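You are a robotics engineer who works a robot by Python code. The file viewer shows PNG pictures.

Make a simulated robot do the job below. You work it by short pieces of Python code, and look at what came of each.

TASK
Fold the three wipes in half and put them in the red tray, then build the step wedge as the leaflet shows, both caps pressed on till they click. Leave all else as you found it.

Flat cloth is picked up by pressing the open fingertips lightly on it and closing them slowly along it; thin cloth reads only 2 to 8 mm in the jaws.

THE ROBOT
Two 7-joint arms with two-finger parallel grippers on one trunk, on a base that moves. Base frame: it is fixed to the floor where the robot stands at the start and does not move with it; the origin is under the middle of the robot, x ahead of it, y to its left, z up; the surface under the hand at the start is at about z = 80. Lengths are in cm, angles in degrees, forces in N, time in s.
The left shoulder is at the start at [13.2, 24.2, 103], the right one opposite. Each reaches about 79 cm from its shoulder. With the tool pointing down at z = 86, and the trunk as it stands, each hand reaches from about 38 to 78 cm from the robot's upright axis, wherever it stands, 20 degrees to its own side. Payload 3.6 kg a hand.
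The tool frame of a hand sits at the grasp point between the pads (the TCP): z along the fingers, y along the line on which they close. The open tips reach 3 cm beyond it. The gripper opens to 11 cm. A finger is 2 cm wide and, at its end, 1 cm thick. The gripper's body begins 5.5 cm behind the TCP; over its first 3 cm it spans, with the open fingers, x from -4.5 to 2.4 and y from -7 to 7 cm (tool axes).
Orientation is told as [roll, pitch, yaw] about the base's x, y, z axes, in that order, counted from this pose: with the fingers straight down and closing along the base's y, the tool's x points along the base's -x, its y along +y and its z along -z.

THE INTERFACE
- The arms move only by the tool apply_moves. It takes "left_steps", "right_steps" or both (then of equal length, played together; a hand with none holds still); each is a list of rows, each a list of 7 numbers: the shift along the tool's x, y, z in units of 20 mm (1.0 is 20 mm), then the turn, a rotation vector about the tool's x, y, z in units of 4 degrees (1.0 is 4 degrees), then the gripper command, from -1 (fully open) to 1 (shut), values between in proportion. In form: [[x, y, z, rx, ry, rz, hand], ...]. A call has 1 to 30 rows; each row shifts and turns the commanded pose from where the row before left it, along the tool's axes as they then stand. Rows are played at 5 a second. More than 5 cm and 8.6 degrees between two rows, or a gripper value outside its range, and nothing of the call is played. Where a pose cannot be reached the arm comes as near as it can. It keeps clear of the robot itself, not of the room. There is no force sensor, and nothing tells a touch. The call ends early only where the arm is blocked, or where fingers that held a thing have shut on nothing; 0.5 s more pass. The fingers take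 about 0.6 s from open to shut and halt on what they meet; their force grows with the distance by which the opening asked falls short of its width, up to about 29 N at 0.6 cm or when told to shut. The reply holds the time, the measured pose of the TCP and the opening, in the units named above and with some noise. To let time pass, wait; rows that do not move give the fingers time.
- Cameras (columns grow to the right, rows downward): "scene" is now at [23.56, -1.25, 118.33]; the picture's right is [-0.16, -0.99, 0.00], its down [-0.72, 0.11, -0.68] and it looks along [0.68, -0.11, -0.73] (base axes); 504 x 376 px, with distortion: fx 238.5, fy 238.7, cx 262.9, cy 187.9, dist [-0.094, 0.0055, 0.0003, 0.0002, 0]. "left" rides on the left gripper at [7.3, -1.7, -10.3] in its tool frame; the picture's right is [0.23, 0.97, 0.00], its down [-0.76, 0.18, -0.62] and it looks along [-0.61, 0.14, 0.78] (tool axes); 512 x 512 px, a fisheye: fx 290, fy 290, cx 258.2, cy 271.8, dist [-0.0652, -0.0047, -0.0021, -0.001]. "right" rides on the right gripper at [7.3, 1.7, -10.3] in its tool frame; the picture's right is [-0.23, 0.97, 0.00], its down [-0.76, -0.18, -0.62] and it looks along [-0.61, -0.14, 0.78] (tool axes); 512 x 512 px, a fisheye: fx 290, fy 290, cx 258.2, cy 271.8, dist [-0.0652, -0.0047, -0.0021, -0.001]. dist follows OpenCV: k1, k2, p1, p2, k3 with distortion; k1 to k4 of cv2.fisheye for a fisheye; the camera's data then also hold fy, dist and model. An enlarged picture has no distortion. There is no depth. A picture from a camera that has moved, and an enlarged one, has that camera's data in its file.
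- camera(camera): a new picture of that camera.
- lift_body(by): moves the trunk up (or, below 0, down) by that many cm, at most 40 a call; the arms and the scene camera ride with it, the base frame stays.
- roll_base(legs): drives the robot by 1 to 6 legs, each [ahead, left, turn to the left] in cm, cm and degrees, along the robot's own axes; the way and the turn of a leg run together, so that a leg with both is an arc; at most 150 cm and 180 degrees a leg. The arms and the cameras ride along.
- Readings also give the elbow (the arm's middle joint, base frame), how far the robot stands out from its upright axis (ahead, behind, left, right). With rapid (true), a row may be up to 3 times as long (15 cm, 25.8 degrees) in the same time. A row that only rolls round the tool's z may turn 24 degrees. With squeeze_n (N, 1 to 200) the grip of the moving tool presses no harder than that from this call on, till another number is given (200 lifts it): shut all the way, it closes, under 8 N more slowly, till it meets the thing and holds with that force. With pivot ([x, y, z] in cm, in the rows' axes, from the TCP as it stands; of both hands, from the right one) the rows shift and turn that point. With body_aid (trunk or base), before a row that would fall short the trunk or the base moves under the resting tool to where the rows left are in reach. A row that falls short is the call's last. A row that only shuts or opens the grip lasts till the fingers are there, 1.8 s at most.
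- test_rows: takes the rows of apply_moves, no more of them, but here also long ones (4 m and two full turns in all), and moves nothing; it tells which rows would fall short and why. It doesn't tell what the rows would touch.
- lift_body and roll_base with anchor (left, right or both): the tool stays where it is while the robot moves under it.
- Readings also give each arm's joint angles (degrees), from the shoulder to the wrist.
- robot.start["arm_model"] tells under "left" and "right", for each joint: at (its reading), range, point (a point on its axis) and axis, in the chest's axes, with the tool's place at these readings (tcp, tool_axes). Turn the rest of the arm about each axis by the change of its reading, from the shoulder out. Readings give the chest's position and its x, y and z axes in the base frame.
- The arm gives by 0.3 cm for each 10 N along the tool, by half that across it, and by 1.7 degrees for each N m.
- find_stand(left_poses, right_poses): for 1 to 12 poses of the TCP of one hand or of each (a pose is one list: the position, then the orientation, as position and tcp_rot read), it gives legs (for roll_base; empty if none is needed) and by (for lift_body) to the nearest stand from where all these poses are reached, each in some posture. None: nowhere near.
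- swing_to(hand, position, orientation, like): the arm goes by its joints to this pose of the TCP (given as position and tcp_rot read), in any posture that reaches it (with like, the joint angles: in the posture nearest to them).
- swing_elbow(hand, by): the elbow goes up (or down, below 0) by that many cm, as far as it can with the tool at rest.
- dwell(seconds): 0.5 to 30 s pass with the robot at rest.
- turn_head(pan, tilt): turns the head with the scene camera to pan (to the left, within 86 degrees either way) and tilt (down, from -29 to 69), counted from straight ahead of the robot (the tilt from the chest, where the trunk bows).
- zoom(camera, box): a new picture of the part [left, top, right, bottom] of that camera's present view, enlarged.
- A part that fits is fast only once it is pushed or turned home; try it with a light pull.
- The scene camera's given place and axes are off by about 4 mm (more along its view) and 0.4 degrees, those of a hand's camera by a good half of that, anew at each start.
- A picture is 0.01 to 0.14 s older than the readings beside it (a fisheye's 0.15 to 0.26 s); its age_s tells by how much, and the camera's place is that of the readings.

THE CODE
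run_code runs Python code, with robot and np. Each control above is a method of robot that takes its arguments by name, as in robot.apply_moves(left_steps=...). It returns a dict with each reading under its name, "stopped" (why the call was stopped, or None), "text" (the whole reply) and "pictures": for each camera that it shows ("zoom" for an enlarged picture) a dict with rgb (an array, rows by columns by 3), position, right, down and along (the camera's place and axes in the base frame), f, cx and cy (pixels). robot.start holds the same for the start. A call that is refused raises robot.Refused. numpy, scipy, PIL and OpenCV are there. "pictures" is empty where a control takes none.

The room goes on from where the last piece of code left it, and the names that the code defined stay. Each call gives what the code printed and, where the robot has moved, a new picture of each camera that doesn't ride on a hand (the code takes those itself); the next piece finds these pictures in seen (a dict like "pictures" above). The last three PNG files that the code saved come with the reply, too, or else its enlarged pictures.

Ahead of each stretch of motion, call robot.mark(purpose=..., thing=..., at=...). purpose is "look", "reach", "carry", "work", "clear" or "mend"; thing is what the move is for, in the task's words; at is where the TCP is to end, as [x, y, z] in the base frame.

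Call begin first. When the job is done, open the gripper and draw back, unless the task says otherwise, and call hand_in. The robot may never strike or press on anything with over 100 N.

Request:
begin()

```text
The code runs in /workdir/runs/start0.
time: 0.0
left_position: [40.08, 19.85, 102.2]
left_tcp_rot: [0.0, 0.3, 0.3]
left_gripper_width: 10.99
left_joint angles: [152.4, 50.7, -101.6, 125.3, 163.7, -114.4, 110.9]
left_elbow: [29.31, 46.51, 117.89]
right_position: [43.73, -20.49, 95.39]
right_tcp_rot: [0.4, -0.2, -0.4]
right_gripper_width: 10.99
right_joint angles: [121.0, 52.4, -80.9, 125.6, -116.2, 125.0, -148.0]
right_elbow: [33.91, -47.12, 108.17]
trunk travel left (down, up): [-14.9, 61.4]
robot x, y, heading: [0.12, 0.14, 0.1]
stands out: [49.0, 27.0, 53.0, 54.0]
chest position: [11.33, -0.01, 103.6]
chest axes: [[0.9495, 0.0, -0.3138], [0.0, 1.0, 0.0], [0.3138, 0.0, 0.9495]]
head pan, tilt: [-8.9, 46.8]
at 0 s; pictures: scene
```

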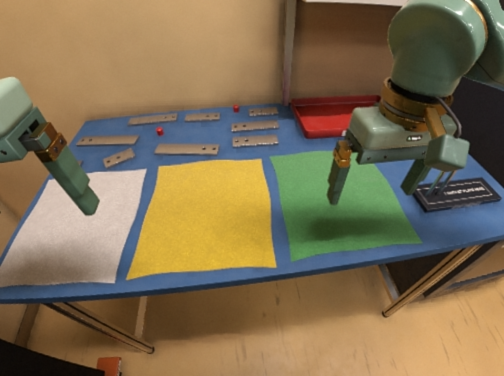

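```python
from PIL import Image
import cv2, json
print(robot.start.keys())
print(robot.start['arm_model'])
def save(p,name,scale=1):
    im=Image.fromarray(p['rgb'])
    if scale!=1: im=im.resize((int(im.width*scale),int(im.height*scale)),Image.LANCZOS)
    im.save(name)
r=robot.camera(camera='scene'); s0=r['pictures']['scene']
print({k:v for k,v in s0.items() if k!='rgb'})
save(s0,'a.png',2.5)
r=robot.camera(camera='left'); L0=r['pictures']['left']; save(L0,'b.png',2)
r=robot.camera(camera='right'); R0=r['pictures']['right']; save(R0,'c.png',2)
print({k:v for k,v in R0.items() if k!='rgb'})
```

```text
dict_keys(['stopped', 'text', 'time', 'left_position', 'left_tcp_rot', 'left_gripper_width', 'left_joint angles', 'left_elbow', 'right_position', 'right_tcp_rot', 'right_gripper_width', 'right_joint angles', 'right_elbow', 'trunk travel left (down, up)', 'robot x, y, heading', 'stands out', 'chest position', 'chest axes', 'head pan, tilt', 'pictures', 'arm_model'])
{'left': {'at': [152.42, 50.73, -101.62, 125.34, 163.66, -114.38, 110.91], 'range': [[-66.0, 170.0], [-23.0, 147.0], [-147.0, 147.0], [2.0, 144.0], [-164.0, 164.0], [-164.0, 164.0], [-172.0, 172.0]], 'point': [[1.93, 17.37, 0.01], [1.93, 24.17, 0.01], [4.67, 31.42, 5.26], [12.6, 46.52, 19.21], [16.61, 38.53, 22.88], [21.75, 19.85, 25.78], [23.45, 19.85, 20.55]], 'axis': [[0.0, -1.0, 0.0], [-0.8867, 0.0, 0.4624], [-0.2927, -0.7742, -0.5612], [0.7964, 0.1275, -0.5912], [-0.2624, 0.9535, -0.1479], [-0.9258, 0.3045, 0.2241], [-0.3102, -0.0001, 0.9507]], 'slides': [False, False, False, False, False, False, False], 'tcp': [27.64, 19.85, 7.72], 'tool_axes': [[-0.9507, -0.0055, -0.3102], [-0.0053, 1.0, -0.0016], [0.3102, 0.0001, -0.9507]]}, 'right': {'at': [121.05, 52.39, -80.93, 125.6, -116.22, 125.03, -147.98], 'range':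 [[-66.0, 170.0], [-23.0, 147.0], [-147.0, 147.0], [2.0, 144.0], [-164.0, 164.0], [-164.0, 164.0], [-172.0, 172.0]], 'point': [[1.93, -17.37, 0.01], [1.93, -24.17, 0.01], [6.82, -31.59, 2.96], [19.95, -47.13, 11.41], [23.79, -39.22, 15.42], [27.21, -20.59, 20.41], [28.95, -20.56, 15.2]], 'axis': [[0.0, -1.0, 0.0], [0.5163, 0.0, -0.8564], [0.5226, -0.7922, 0.315], [-0.6168, -0.0962, 0.7812], [0.1743, 0.9512, 0.2548], [-0.2731, 0.7404, -0.6142], [0.3177, 0.0062, -0.9482]], 'slides': [False, False, False, False, False, False, False], 'tcp': [33.24, -20.47, 2.4], 'tool_axes': [[-0.9482, 0.0069, -0.3177], [0.0046, 1.0, 0.0081], [0.3177, 0.0062, -0.9482]]}}
{'position': array([ 23.56,  -1.25, 118.33]), 'right': array([-1.552e-01, -9.879e-01,  1.000e-04]), 'down': array([-0.7201,  0.1131, -0.6846]), 'along': array([ 0.6763, -0.1063, -0.7289]), 'f': 238.5, 'cx': 262.9, 'cy': 187.9, 'fy': 238.7, 'dist': array([-0.094 ,  0.0055,  0.0003,  0.0002,  0.    ]), 'model': 'radial', 'age_s': 0.02}
{'position': array([ 36.43, -18.78, 105.59]), 'right': array([0.233 , 0.9724, 0.007 ]), 'down': array([ 0.7586, -0.1862,  0.6244]), 'along': array([ 0.6085, -0.1403, -0.7811]), 'f': 290.0, 'cx': 258.2, 'cy': 271.8, 'fy': 290.0, 'dist': array([-0.0652, -0.0047, -0.0021, -0.001 ]), 'model': 'fisheye', 'age_s': 0.243}
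at 0 s; pictures: a.png, b.png, c.png
```

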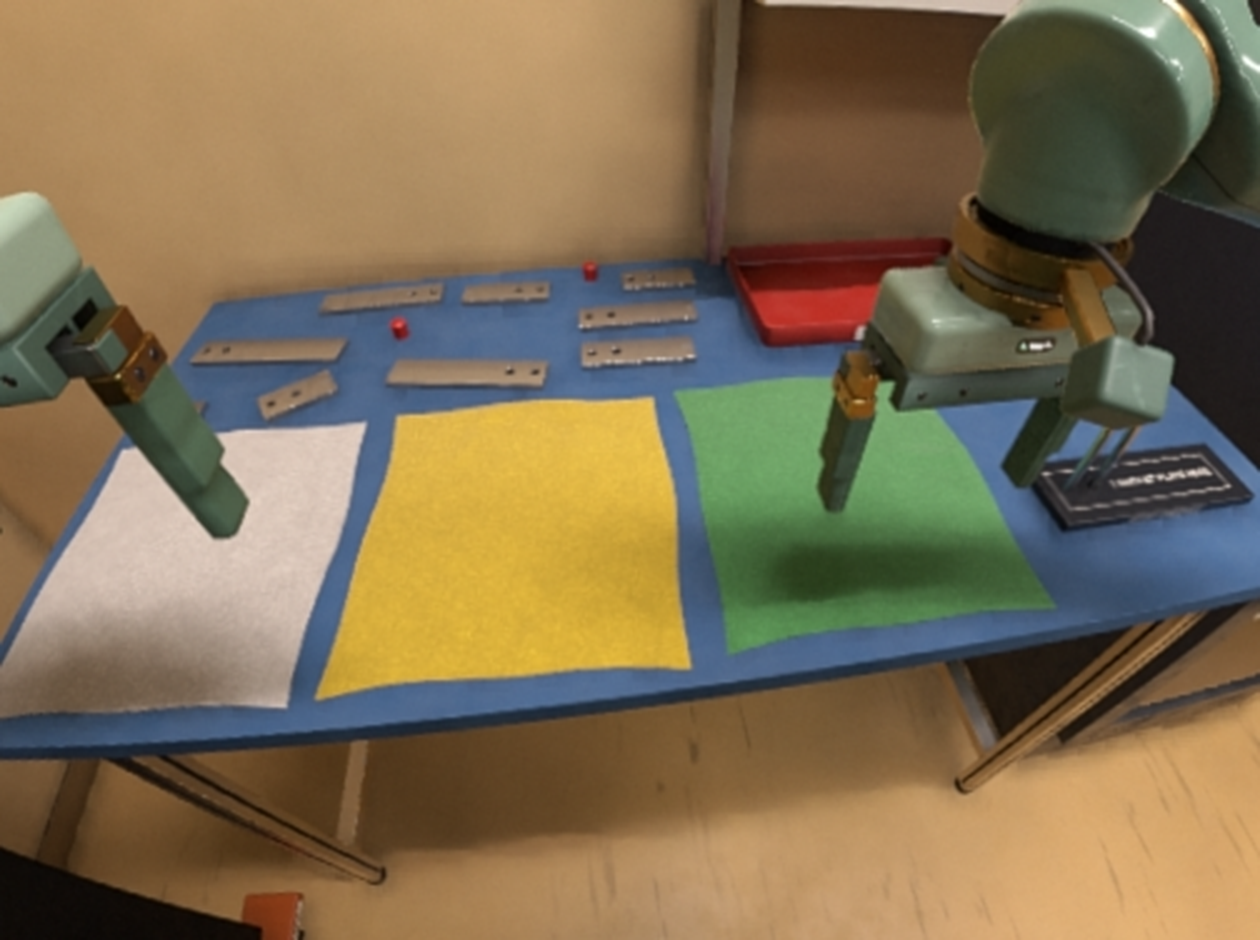

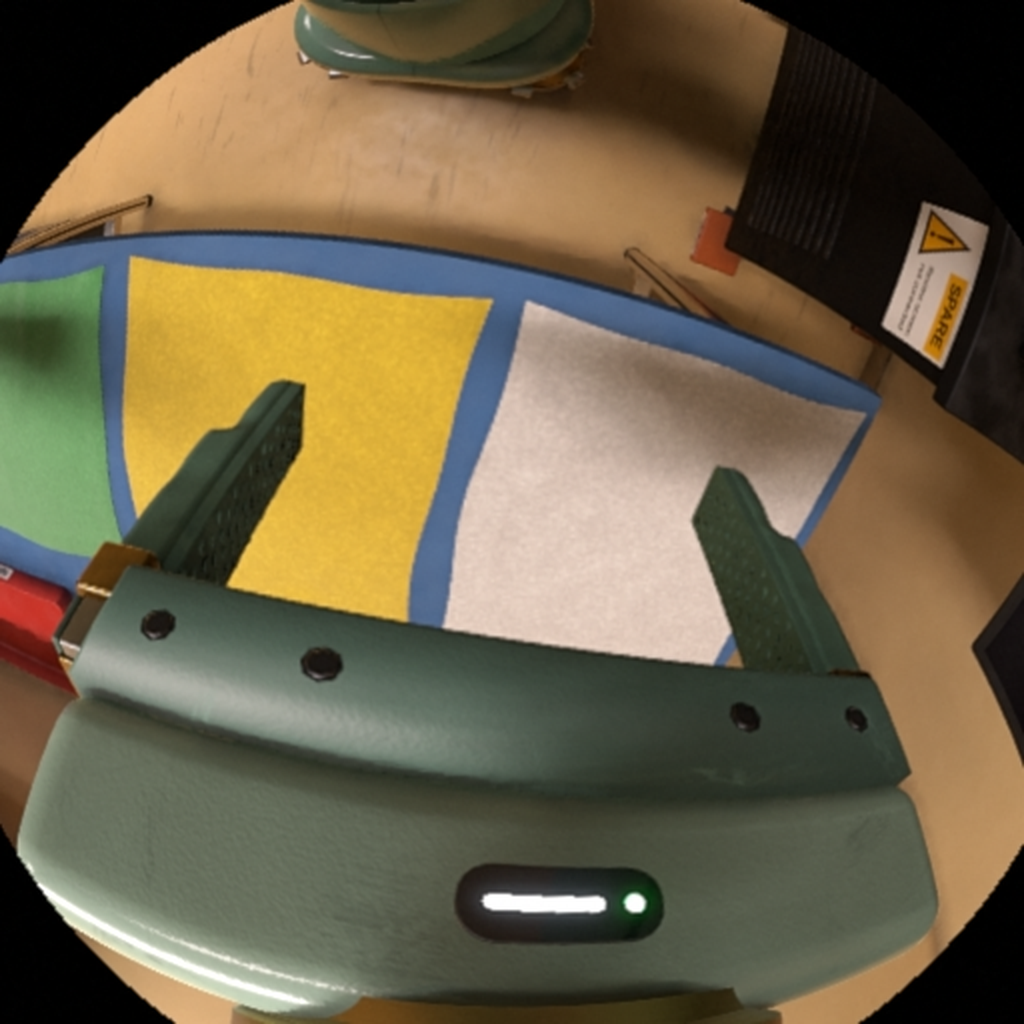

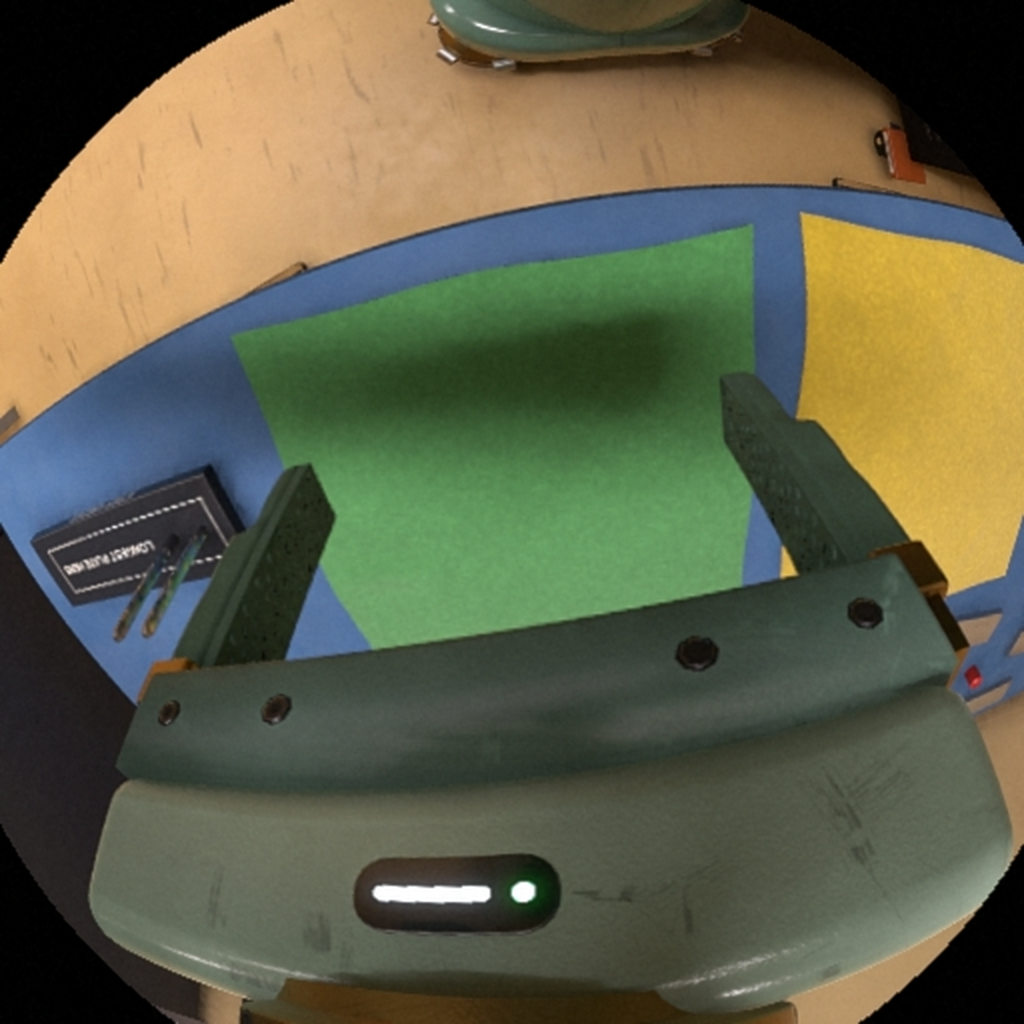

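```python
z1=robot.zoom(camera='scene',box=[60,90,200,190])['pictures']['zoom']; save(z1,'a.png',1.5)
z2=robot.zoom(camera='scene',box=[170,80,310,180])['pictures']['zoom']; save(z2,'b.png',1.5)
z3=robot.zoom(camera='scene',box=[270,0,504,240])['pictures']['zoom']; save(z3,'c.png',1.5)
print(z1['rgb'].shape,{k:v for k,v in z1.items() if k!='rgb'})
```

```text
(376, 504, 3) {'position': array([ 23.56,  -1.25, 118.33]), 'right': array([-1.552e-01, -9.879e-01,  1.000e-04]), 'down': array([-0.7201,  0.1131, -0.6846]), 'along': array([ 0.6763, -0.1063, -0.7289]), 'f': 744.7, 'cx': 701.5, 'cy': 353.9, 'age_s': 0.02}
at 0 s; pictures: a.png, b.png, c.png
```

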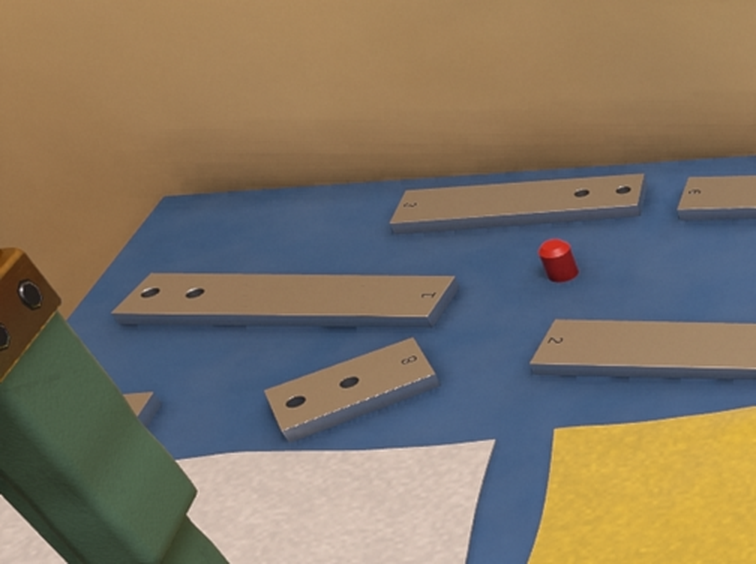

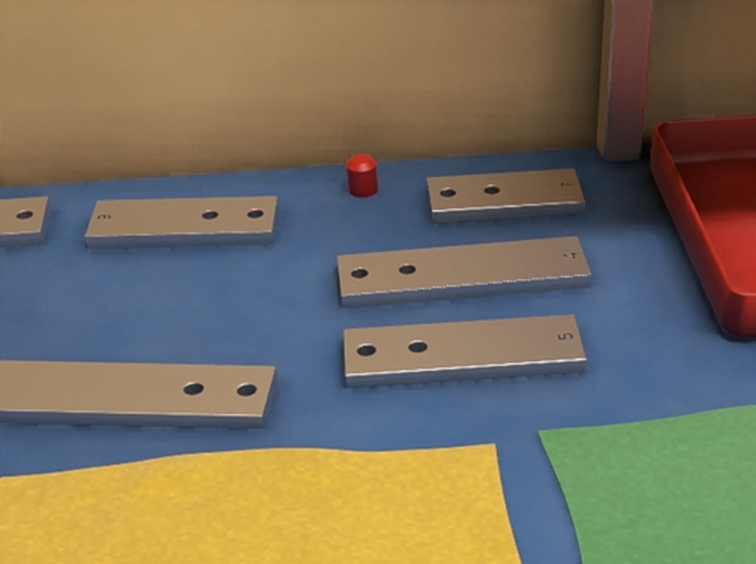

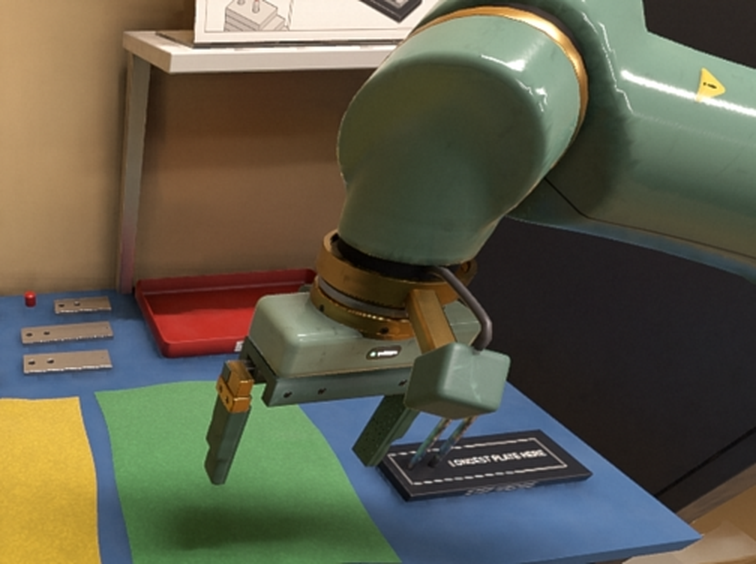

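```python
robot.mark(purpose='look',thing='leaflet',at=[43.7,-20.5,95.4])
r=robot.turn_head(pan=-22,tilt=18)
print(r['text'])
s1=r['pictures']['scene'] if r['pictures'] else robot.camera(camera='scene')['pictures']['scene']
save(s1,'a.png',2.5)
```

```text
time: 1.3
left_position: [40.11, 19.87, 102.19]
left_tcp_rot: [0.0, 0.3, 0.3]
left_gripper_width: 10.99
left_joint angles: [152.4, 50.7, -101.6, 125.3, 163.7, -114.4, 110.9]
left_elbow: [29.31, 46.51, 117.89]
right_position: [43.75, -20.48, 95.39]
right_tcp_rot: [0.4, -0.2, -0.4]
right_gripper_width: 10.99
right_joint angles: [121.1, 52.4, -81.0, 125.5, -116.2, 125.0, -148.0]
right_elbow: [33.91, -47.12, 108.17]
trunk travel left (down, up): [-14.9, 61.4]
robot x, y, heading: [0.12, 0.14, 0.1]
stands out: [49.0, 27.0, 53.0, 54.0]
chest position: [11.33, -0.01, 103.6]
chest axes: [[0.9495, 0.0, -0.3138], [0.0, 1.0, 0.0], [0.3138, 0.0, 0.9495]]
head pan, tilt: [-21.9, 18.1]
at 1 s; pictures: scene, a.png
```

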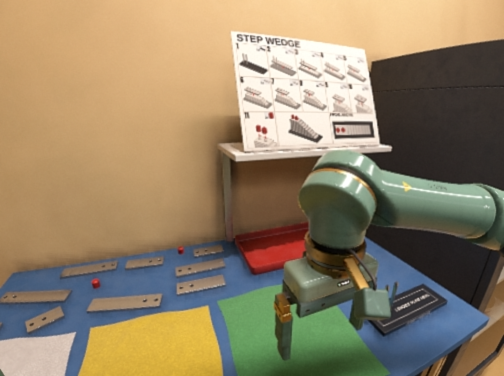

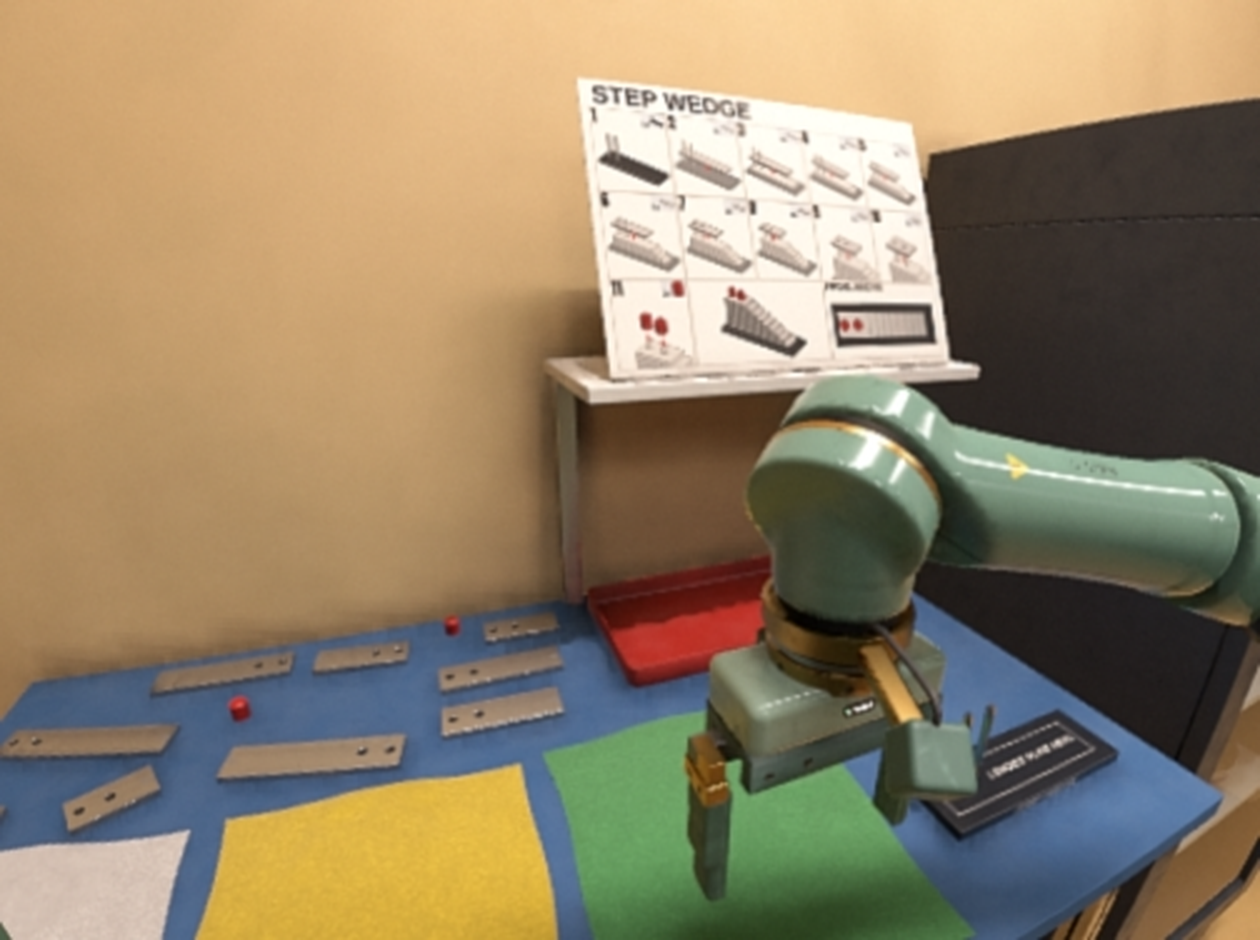

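```python
z=robot.zoom(camera='scene',box=[228,28,318,92])['pictures']['zoom']; save(z,'a.png',2)
z=robot.zoom(camera='scene',box=[295,40,385,118])['pictures']['zoom']; save(z,'b.png',2)
z=robot.zoom(camera='scene',box=[235,75,335,155])['pictures']['zoom']; save(z,'c.png',2)
```

```text
at 1 s; pictures: a.png, b.png, c.png
```

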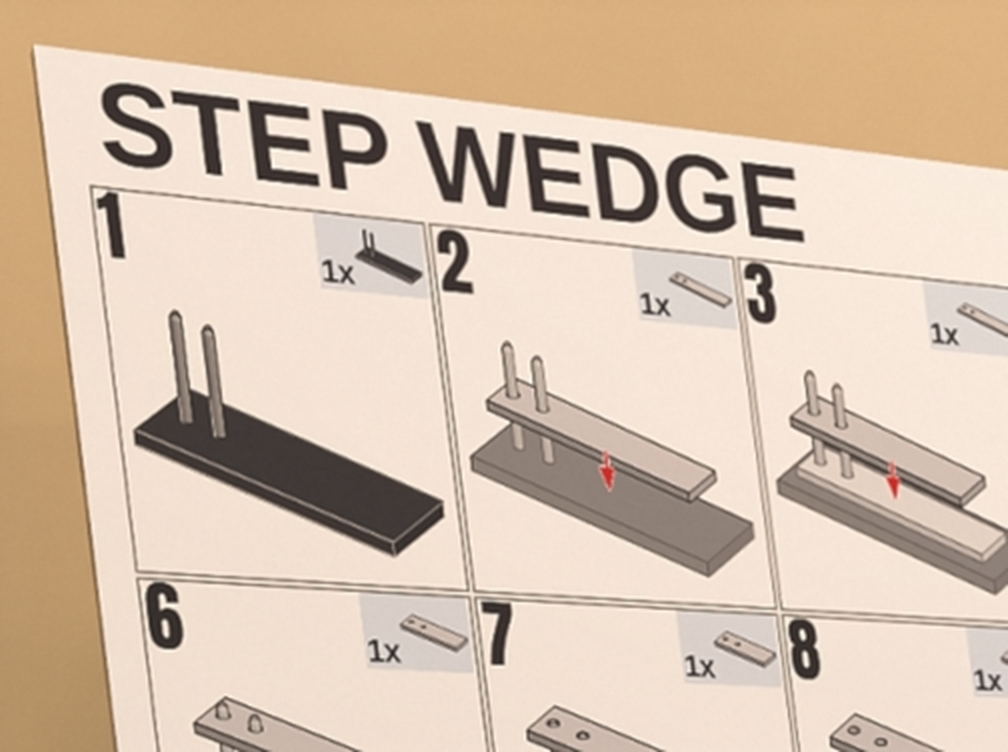

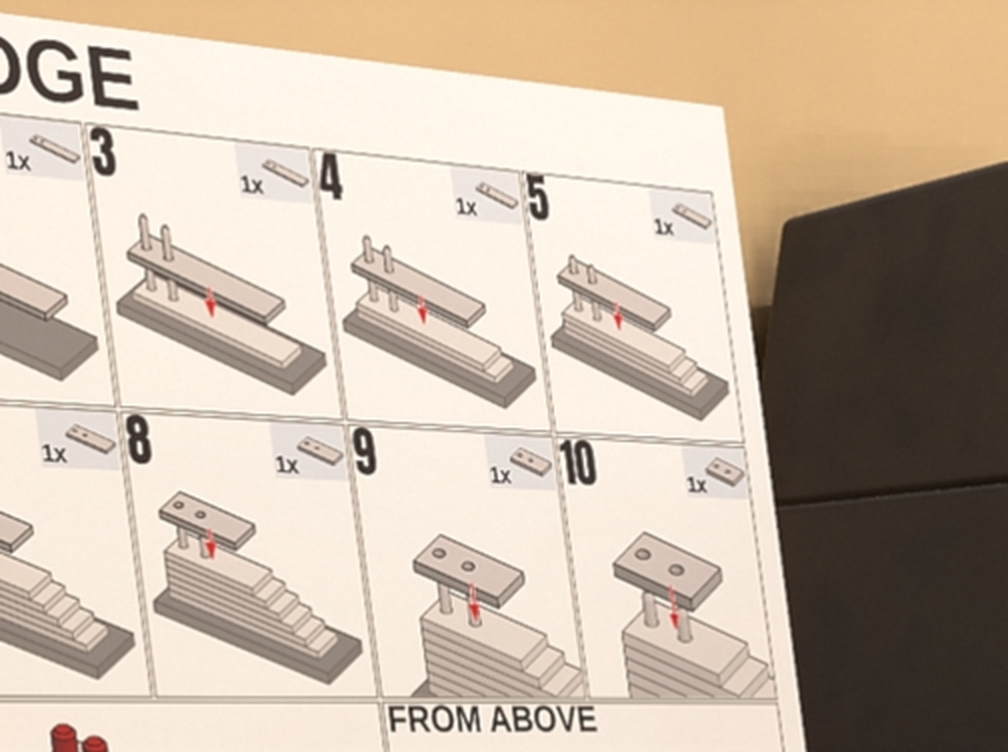

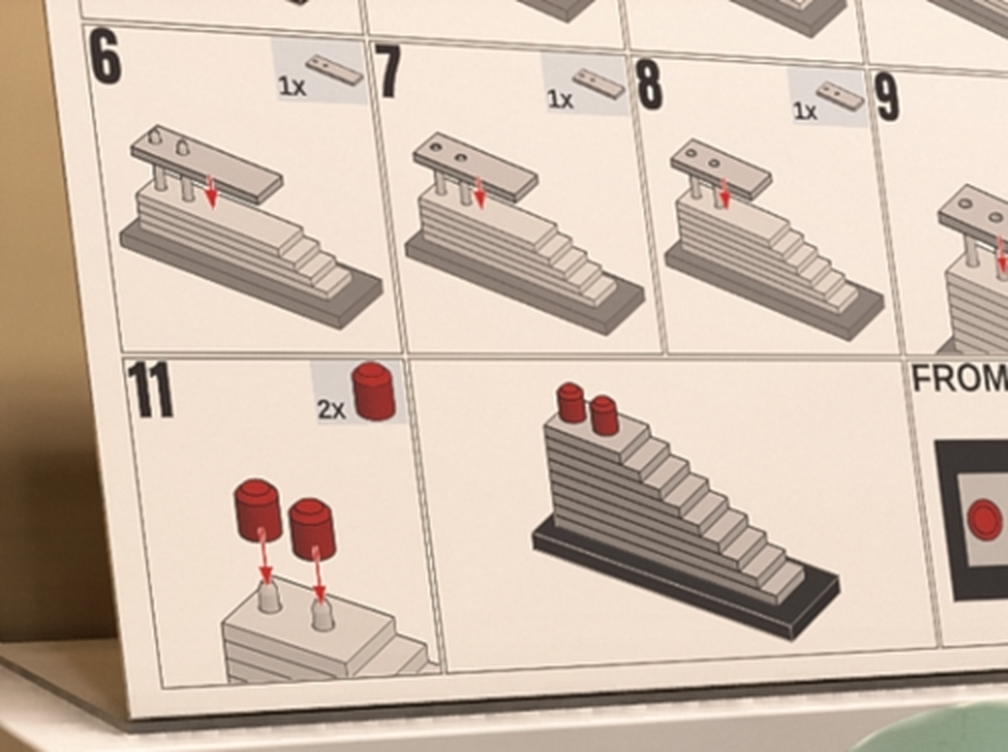

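```python
z=robot.zoom(camera='scene',box=[300,95,385,155])['pictures']['zoom']; save(z,'a.png',2)
z=robot.zoom(camera='scene',box=[360,270,456,342])['pictures']['zoom']; save(z,'b.png',2)
z=robot.zoom(camera='right',box=[5,220,145,340])['pictures']['zoom']; save(z,'c.png',2); zb=z
```

```text
at 1 s; pictures: a.png, b.png, c.png
```

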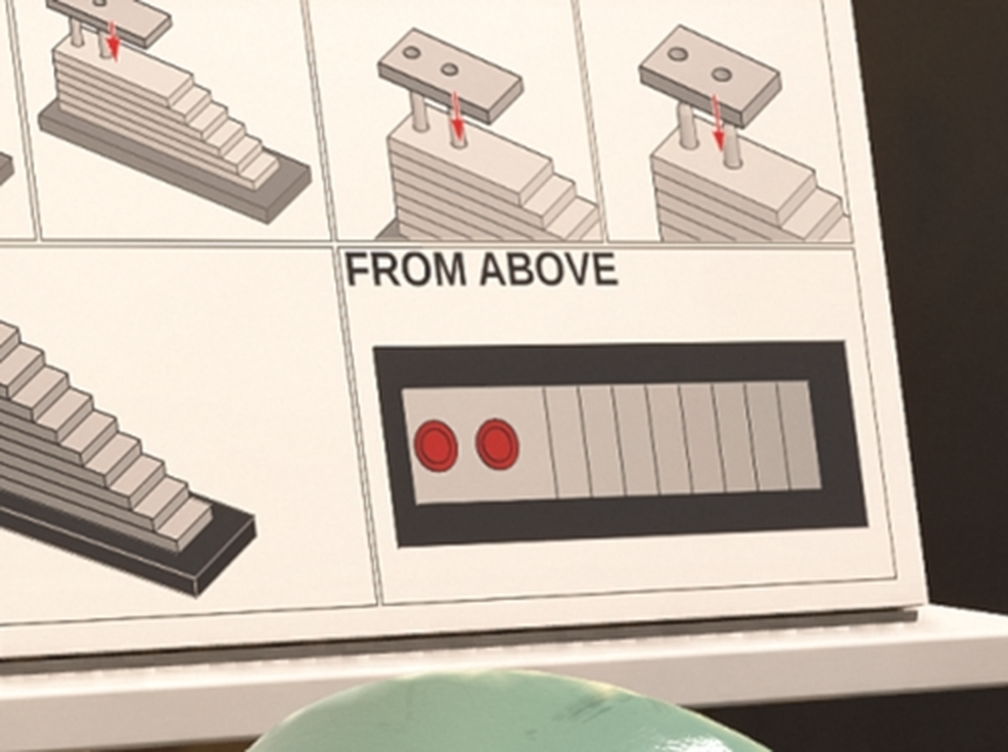

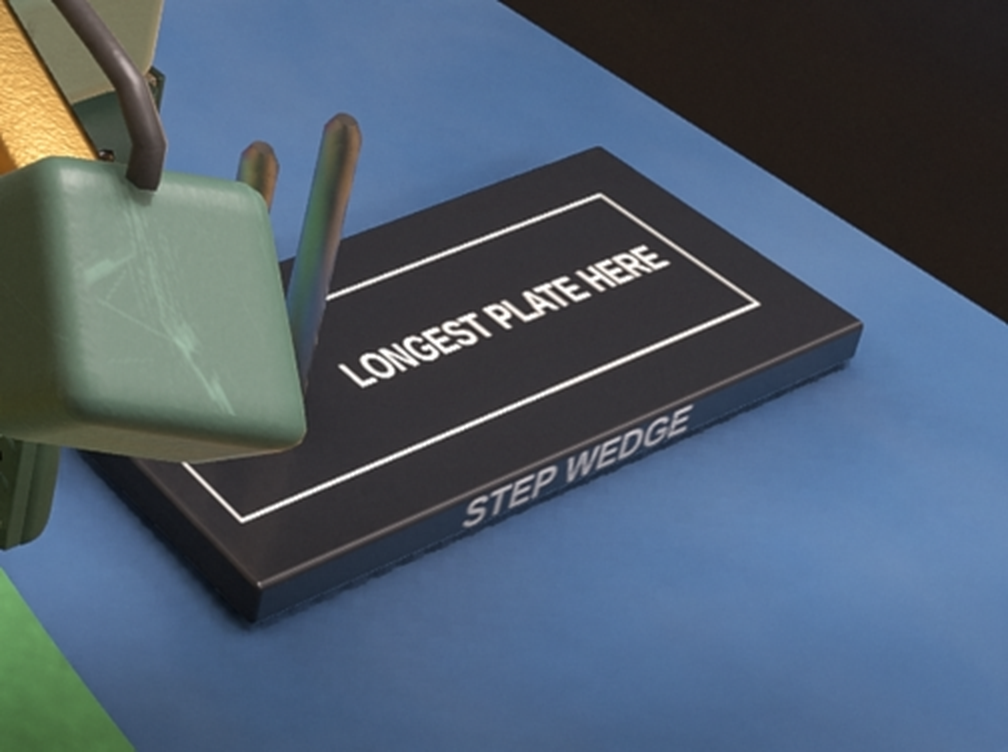

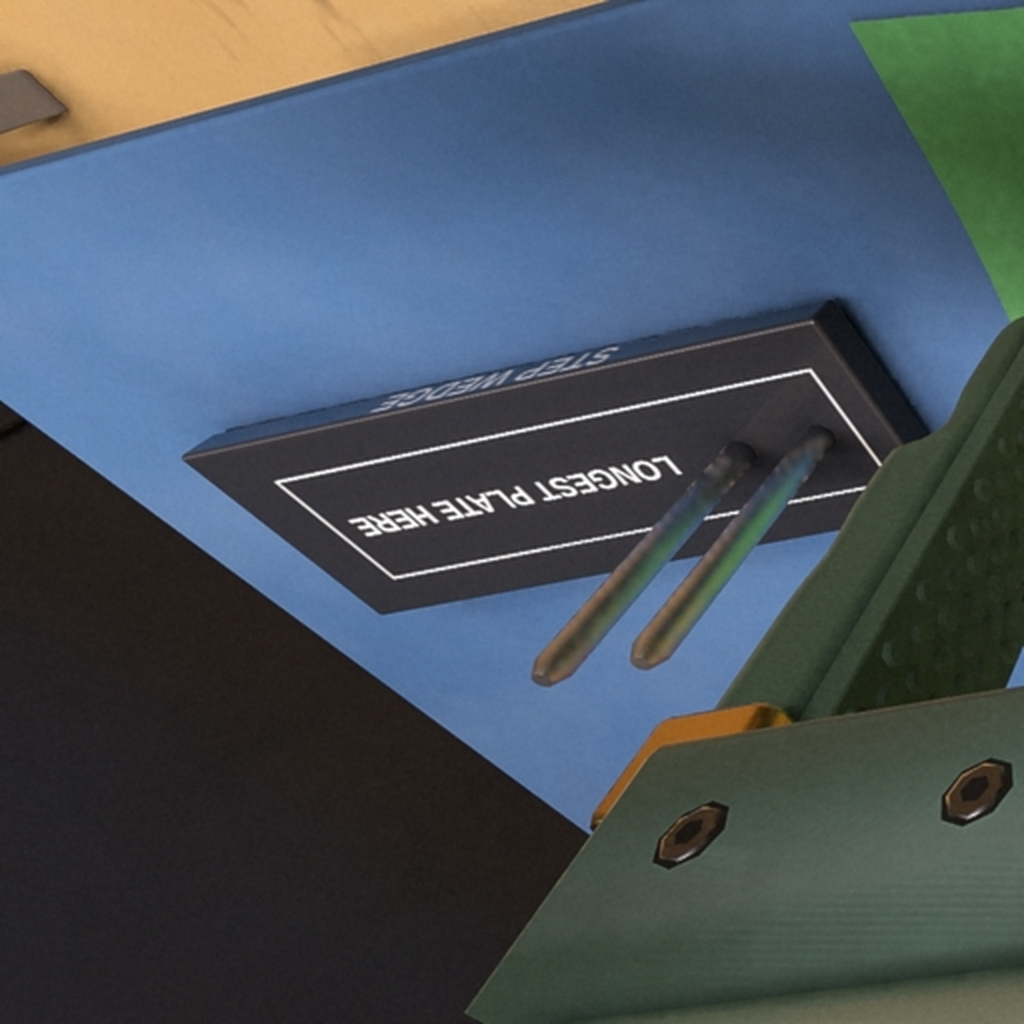

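```python
from scipy.spatial.transform import Rotation as Rot
from scipy.optimize import least_squares
def Kof(p): return np.array([[p['f'],0,p['cx']],[0,p.get('fy',p['f']),p['cy']],[0,0,1.]])
def Rc(p):
    M=np.array([p['right'],p['down'],p['along']],float).T
    u,s,vt=np.linalg.svd(M); return u@vt
def rays(p,uv):
    uv=np.array(uv,float).reshape(-1,1,2)
    m=p.get('model')
    if m=='fisheye': n=cv2.fisheye.undistortPoints(uv,Kof(p),np.array(p['dist'],float))
    elif m=='radial': n=cv2.undistortPointsIter(uv,Kof(p),np.array(p['dist'],float),None,None,(3,100,1e-9))
    else: n=(uv-[p['cx'],p['cy']])/p['f']
    n=n.reshape(-1,2); d=np.c_[n,np.ones(len(n))]@Rc(p).T
    return d/np.linalg.norm(d,axis=1)[:,None]
def onz(p,uv,z):
    d=rays(p,uv); o=np.array(p['position'],float)
    return o+d*((z-o[2])/d[:,2])[:,None]
def proj(p,P):
    P=np.array(P,float).reshape(-1,3); c=(P-p['position'])@Rc(p)
    m=p.get('model')
    if m=='fisheye':
        r=np.hypot(c[:,0],c[:,1]); th=np.arctan2(r,c[:,2]); k=p['dist']
        td=th*(1+k[0]*th**2+k[1]*th**4+k[2]*th**6+k[3]*th**8); s=td/np.maximum(r,1e-9)
        return np.c_[p['f']*c[:,0]*s+p['cx'],p['fy']*c[:,1]*s+p['cy']]
    zz=np.where(c[:,2]>1e-3,c[:,2],1e-3)
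    x=c[:,0]/zz;y=c[:,1]/zz
    if m=='radial':
        k=p['dist']; r2=np.minimum(x*x+y*y,3.5); f=1+k[0]*r2+k[1]*r2**2+k[4]*r2**3
        x,y=x*f+2*k[2]*x*y+k[3]*(r2+2*x*x), y*f+k[2]*(r2+2*y*y)+2*k[3]*x*y
    return np.c_[p['f']*x+p['cx'],p.get('fy',p['f'])*y+p['cy']]
def tri(obs):
    A=np.zeros((3,3));b=np.zeros(3);L=[]
    for p,uv in obs:
        d=rays(p,uv)[0];o=np.array(p['position'],float);M=np.eye(3)-np.outer(d,d);A+=M;b+=M@o;L.append((M,o))
    X=np.linalg.solve(A,b); return X,[round(float(np.linalg.norm(M@(X-o))),3) for M,o in L]
def ortho(p,z,xr,yr,ppc=10,grid=5,name=None):
    xs=xr[1]-np.arange(int((xr[1]-xr[0])*ppc))/ppc; ys=yr[1]-np.arange(int((yr[1]-yr[0])*ppc))/ppc
    X,Y=np.meshgrid(xs,ys,indexing='ij')
    uv=proj(p,np.c_[X.ravel(),Y.ravel(),np.full(X.size,z)]).reshape(X.shape+(2,)).astype(np.float32)
    im=cv2.remap(p['rgb'],uv[...,0],uv[...,1],cv2.INTER_CUBIC)
    if grid:
        im=im.copy(); ov=im.copy()
        for x in np.arange(np.ceil(xr[0]/grid)*grid,xr[1],grid):
            r=int(round((xr[1]-x)*ppc)); cv2.line(ov,(0,r),(im.shape[1],r),(255,255,255),1)
        for y in np.arange(np.ceil(yr[0]/grid)*grid,yr[1],grid):
            c=int(round((yr[1]-y)*ppc)); cv2.line(ov,(c,0),(c,im.shape[0]),(255,255,255),1)
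        im=cv2.addWeighted(im,.7,ov,.3,0)
        for x in np.arange(np.ceil(xr[0]/grid)*grid,xr[1],grid):
            r=int(round((xr[1]-x)*ppc)); cv2.putText(im,'%g'%x,(2,r-2),0,.4,(0,255,255),1)
        for y in np.arange(np.ceil(yr[0]/grid)*grid,yr[1],grid):
            c=int(round((yr[1]-y)*ppc)); cv2.putText(im,'%g'%y,(c+2,12),0,.4,(0,255,255),1)
    if name: Image.fromarray(im).save(name)
    return im
np.set_printoptions(precision=2,suppress=True,linewidth=150)
f=lambda u,v,s:((u+.5)/s-.5,(v+.5)/s-.5)
print(tri([(s0,f(691,668,2.5)),(L0,f(129,256,2)),(R0,f(801,212,2))]))
print(tri([(s0,f(727,654,2.5)),(L0,f(103,266,2)),(R0,f(753,224,2))]))
print(tri([(s0,f(1056,607,2.5)),(R0,f(232,337,2))]))
print(tri([(s0,f(316,698,2.5)),(L0,f(493,299,2))]))
print(tri([(s0,f(288,707,2.5)),(L0,f(527,301,2))]))
ortho(s0,80,(30,100),(-70,55),10,5,'a.png')
ortho(s1,80,(30,100),(-70,55),10,5,'b.png')
```

```text
(array([40.13, -6.09, 80.7 ]), [0.175, 0.093, 0.095])
(array([40.74, -8.72, 80.64]), [0.193, 0.071, 0.141])
(array([ 39.97, -33.4 ,  81.15]), [0.01, 0.01])
(array([40.91, 18.48, 81.47]), [0.351, 0.351])
(array([40.6 , 20.33, 81.34]), [0.312, 0.312])
at 1 s; pictures: a.png, b.png
```

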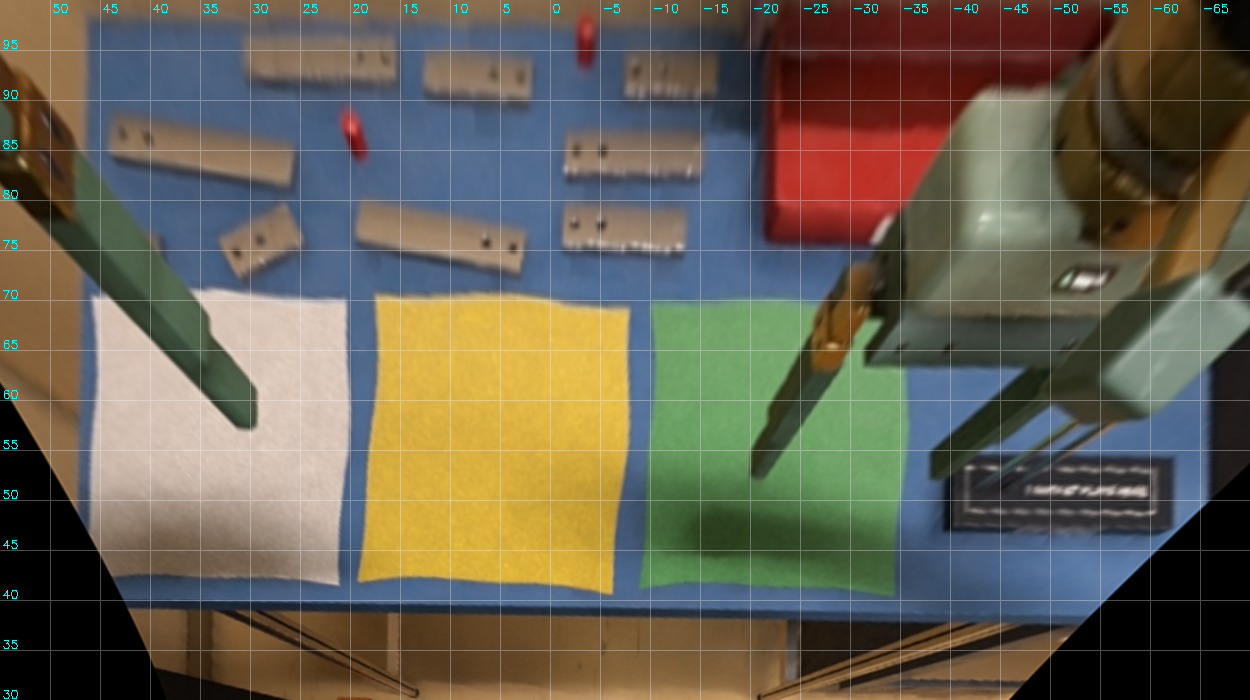

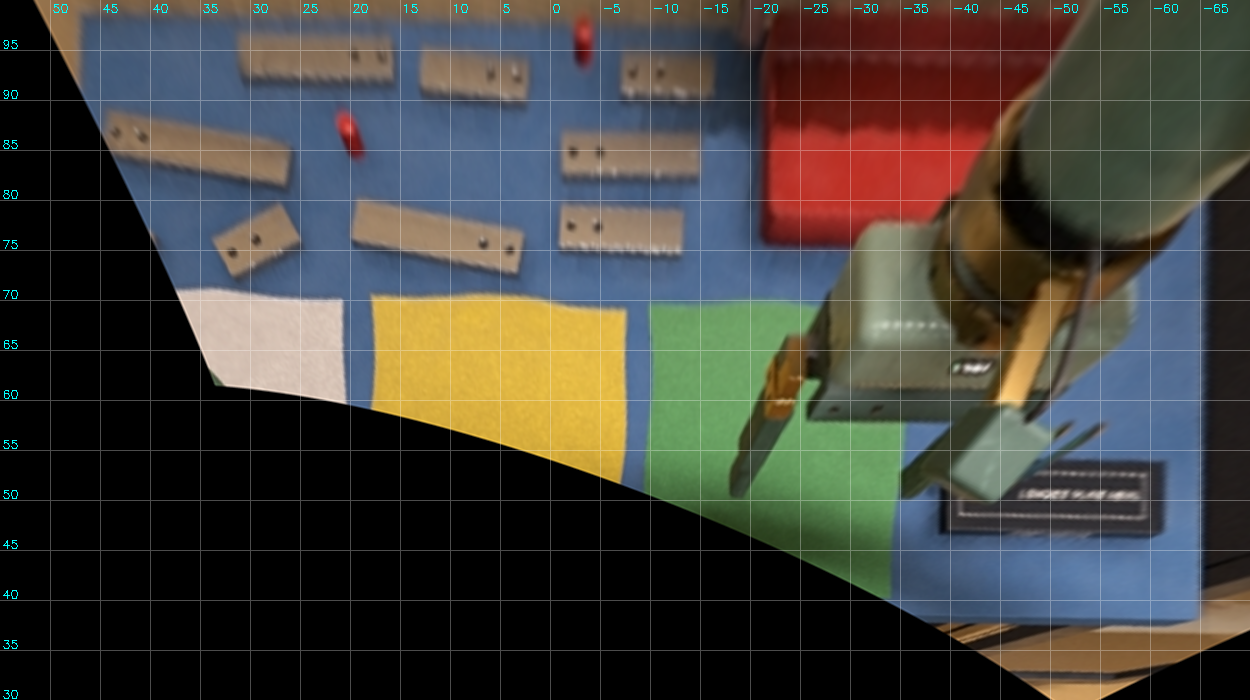

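```python
print({k:v for k,v in s1.items() if k!='rgb'})
ortho(L0,80.5,(30,80),(-40,55),12,5,'a.png')
ortho(R0,80.5,(30,80),(-70,25),12,5,'b.png')
z=robot.zoom(camera='scene',box=[205,130,405,280])['pictures']['zoom']; save(z,'c.png',2); zs=z
```

```text
{'position': array([ 24.36,  -3.52, 122.81]), 'right': array([-0.37, -0.93,  0.  ]), 'down': array([-0.29,  0.12, -0.95]), 'along': array([ 0.88, -0.35, -0.31]), 'f': 238.5, 'cx': 262.9, 'cy': 187.9, 'fy': 238.7, 'dist': array([-0.09,  0.01,  0.  ,  0.  ,  0.  ]), 'model': 'radial', 'age_s': 0.052}
at 1 s; pictures: a.png, b.png, c.png
```

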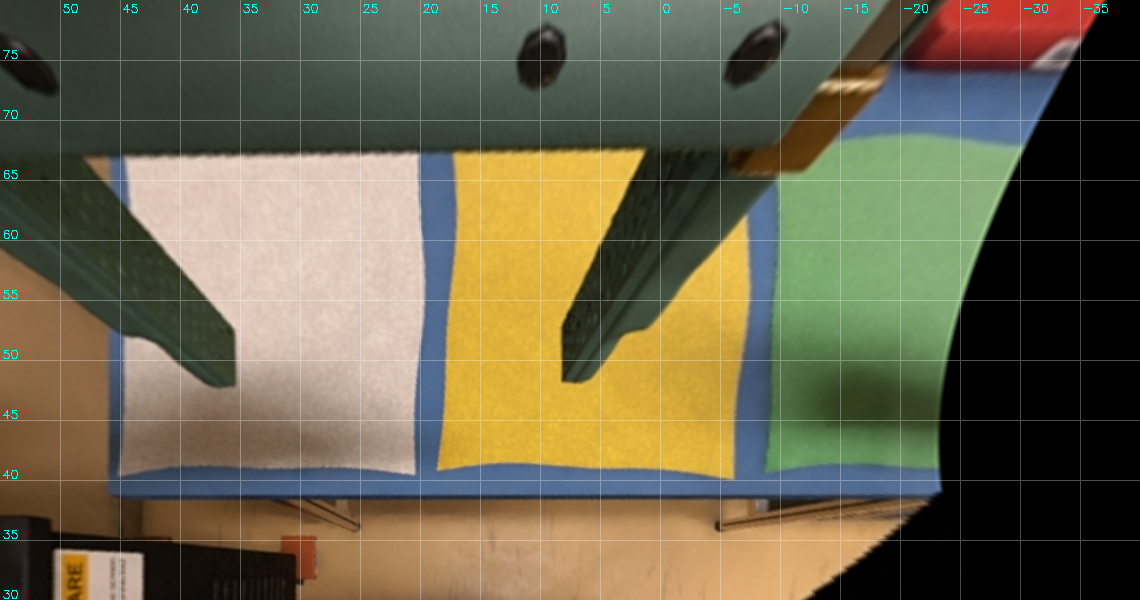

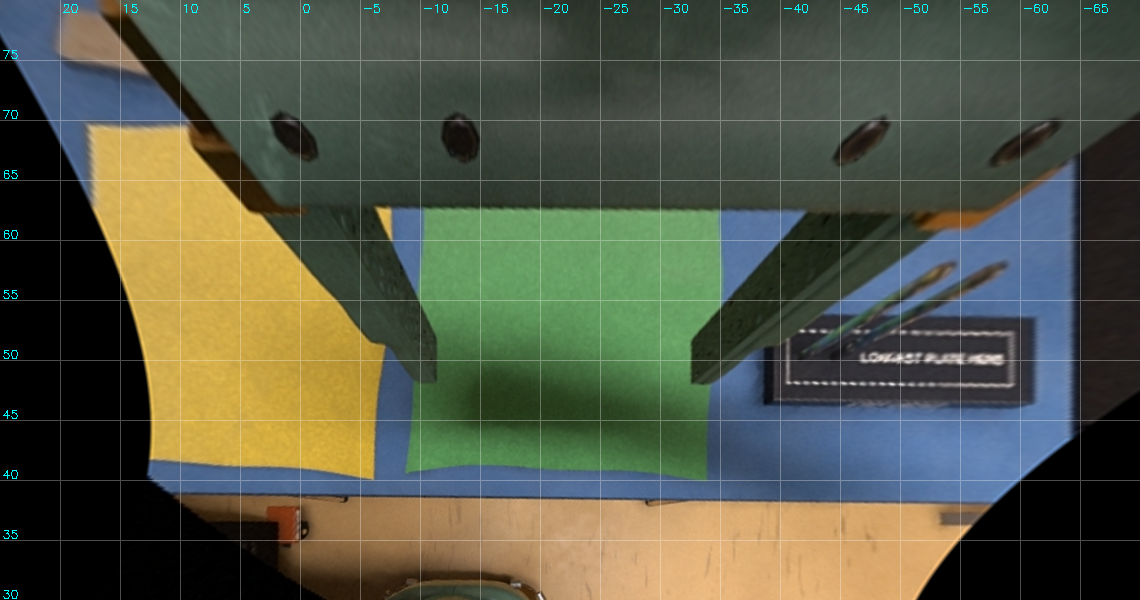

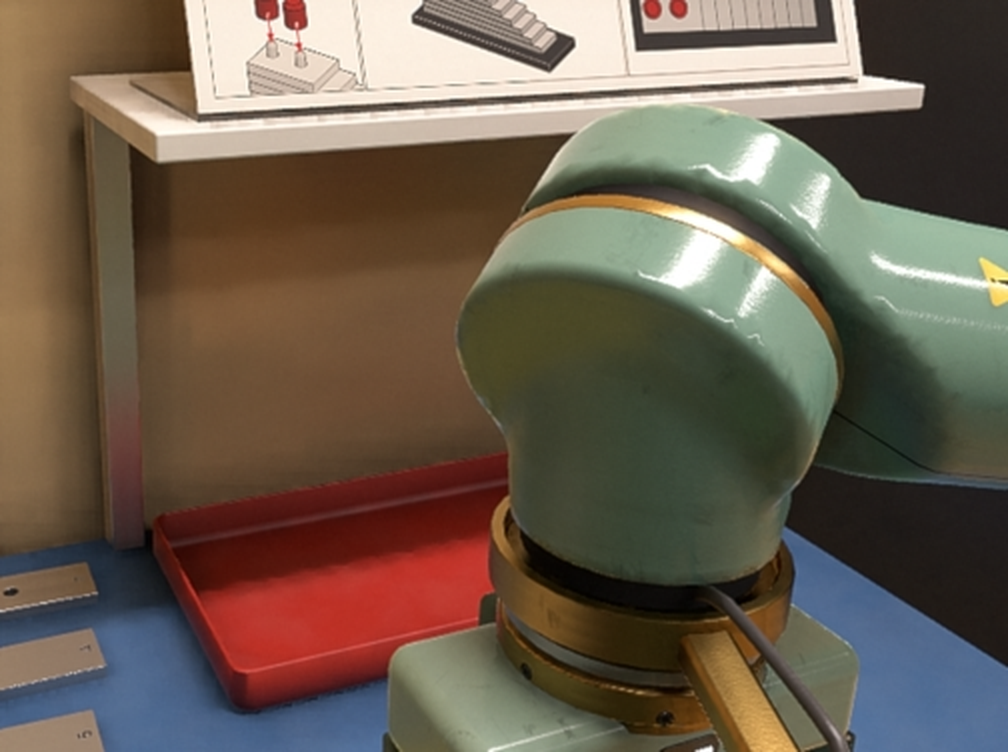

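```python
def onplane(p,uv,ax,val):
    d=rays(p,uv); o=np.array(p['position'],float)
    return o+d*((val-o[ax])/d[:,ax])[:,None]
g=lambda u,v,s=2:((u+.5)/s-.5,(v+.5)/s-.5)
print('leg',onz(zs,[g(114,548),g(143,546),g(106,538)],80.5))
for y in(-17.5,-18.5,-19.5): print(onplane(zs,[g(157,137),g(157,162),g(72,76)],1,y))
for zt in (83,83.5,84): print(onz(zs,[g(157,515),g(235,673),g(500,452),g(385,652)],zt))
print(onz(zs,[g(243,712),g(385,682)],80.5))
print(tri([(zs,g(157,137)),(z3,g(170,51,1.5))]), tri([(zs,g(235,673)),(z3,g(166,343,1.5))]))
ortho(zs,83.2,(65,100),(-60,-10),20,5,'a.png')
ortho(z3,83.2,(65,100),(-60,-10),20,5,'b.png')
```

```text
leg [[ 94.59 -18.57  80.5 ]
 [ 94.09 -20.53  80.5 ]
 [ 96.14 -18.36  80.5 ]]
[[ 75.42 -17.5  113.06]
 [ 75.58 -17.5  111.85]
 [ 94.42 -17.5  113.54]]
[[ 79.07 -18.5  112.36]
 [ 79.24 -18.5  111.07]
 [ 99.43 -18.5  112.88]]
[[ 82.72 -19.5  111.66]
 [ 82.9  -19.5  110.28]
 [104.44 -19.5  112.21]]
[[ 93.62 -21.52  83.  ]
 [ 75.04 -20.75  83.  ]
 [ 93.2  -49.08  83.  ]
 [ 73.65 -29.31  83.  ]]
[[ 92.75 -21.29  83.5 ]
 [ 74.4  -20.54  83.5 ]
 [ 92.34 -48.51  83.5 ]
 [ 73.03 -28.98  83.5 ]]
[[ 91.88 -21.06  84.  ]
 [ 73.76 -20.32  84.  ]
 [ 91.47 -47.94  84.  ]
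 [ 72.41 -28.66  84.  ]]
[[ 74.78 -21.1   80.5 ]
 [ 74.19 -29.65  80.5 ]]
(array([ 73.61, -16.89, 113.45]), [0.116, 0.116]) (array([ 73.23, -20.27,  84.32]), [0.135, 0.135])
at 1 s; pictures: a.png, b.png
```

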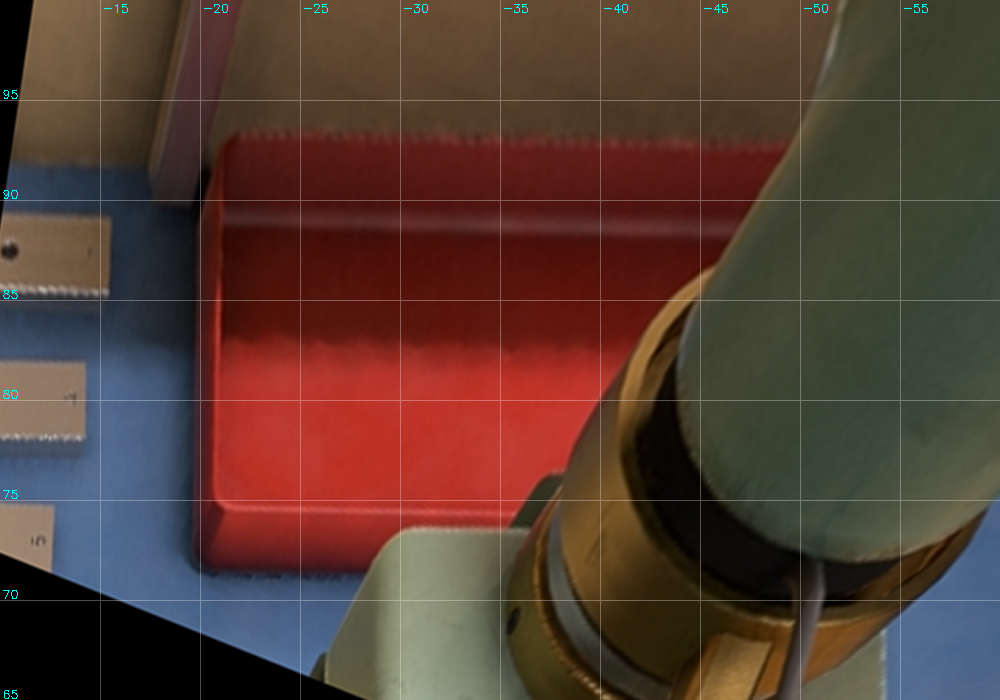

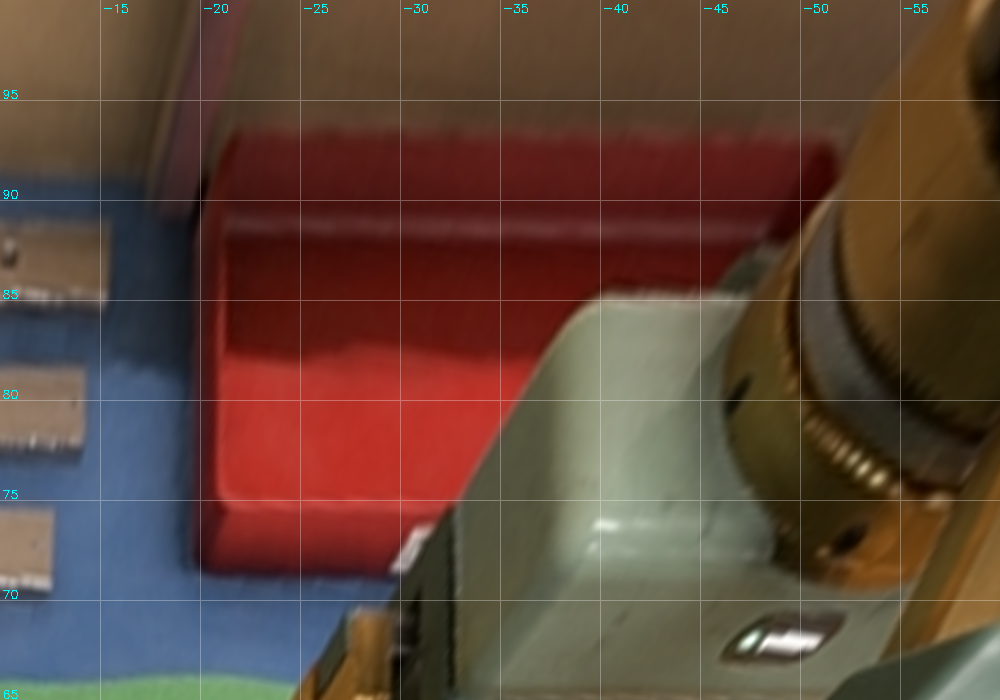

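```python
robot.mark(purpose='look',thing='room beside the table',at=[43.7,-20.5,95.4])
r=robot.turn_head(pan=-62,tilt=38)
s2=robot.camera(camera='scene')['pictures']['scene']; save(s2,'a.png',2.5)
ortho(L0,0,(-40,100),(-80,130),5,10,'b.png')
ortho(R0,0,(-40,100),(-130,80),5,10,'c.png')
```

```text
at 3 s; pictures: scene, a.png, b.png, c.png
```

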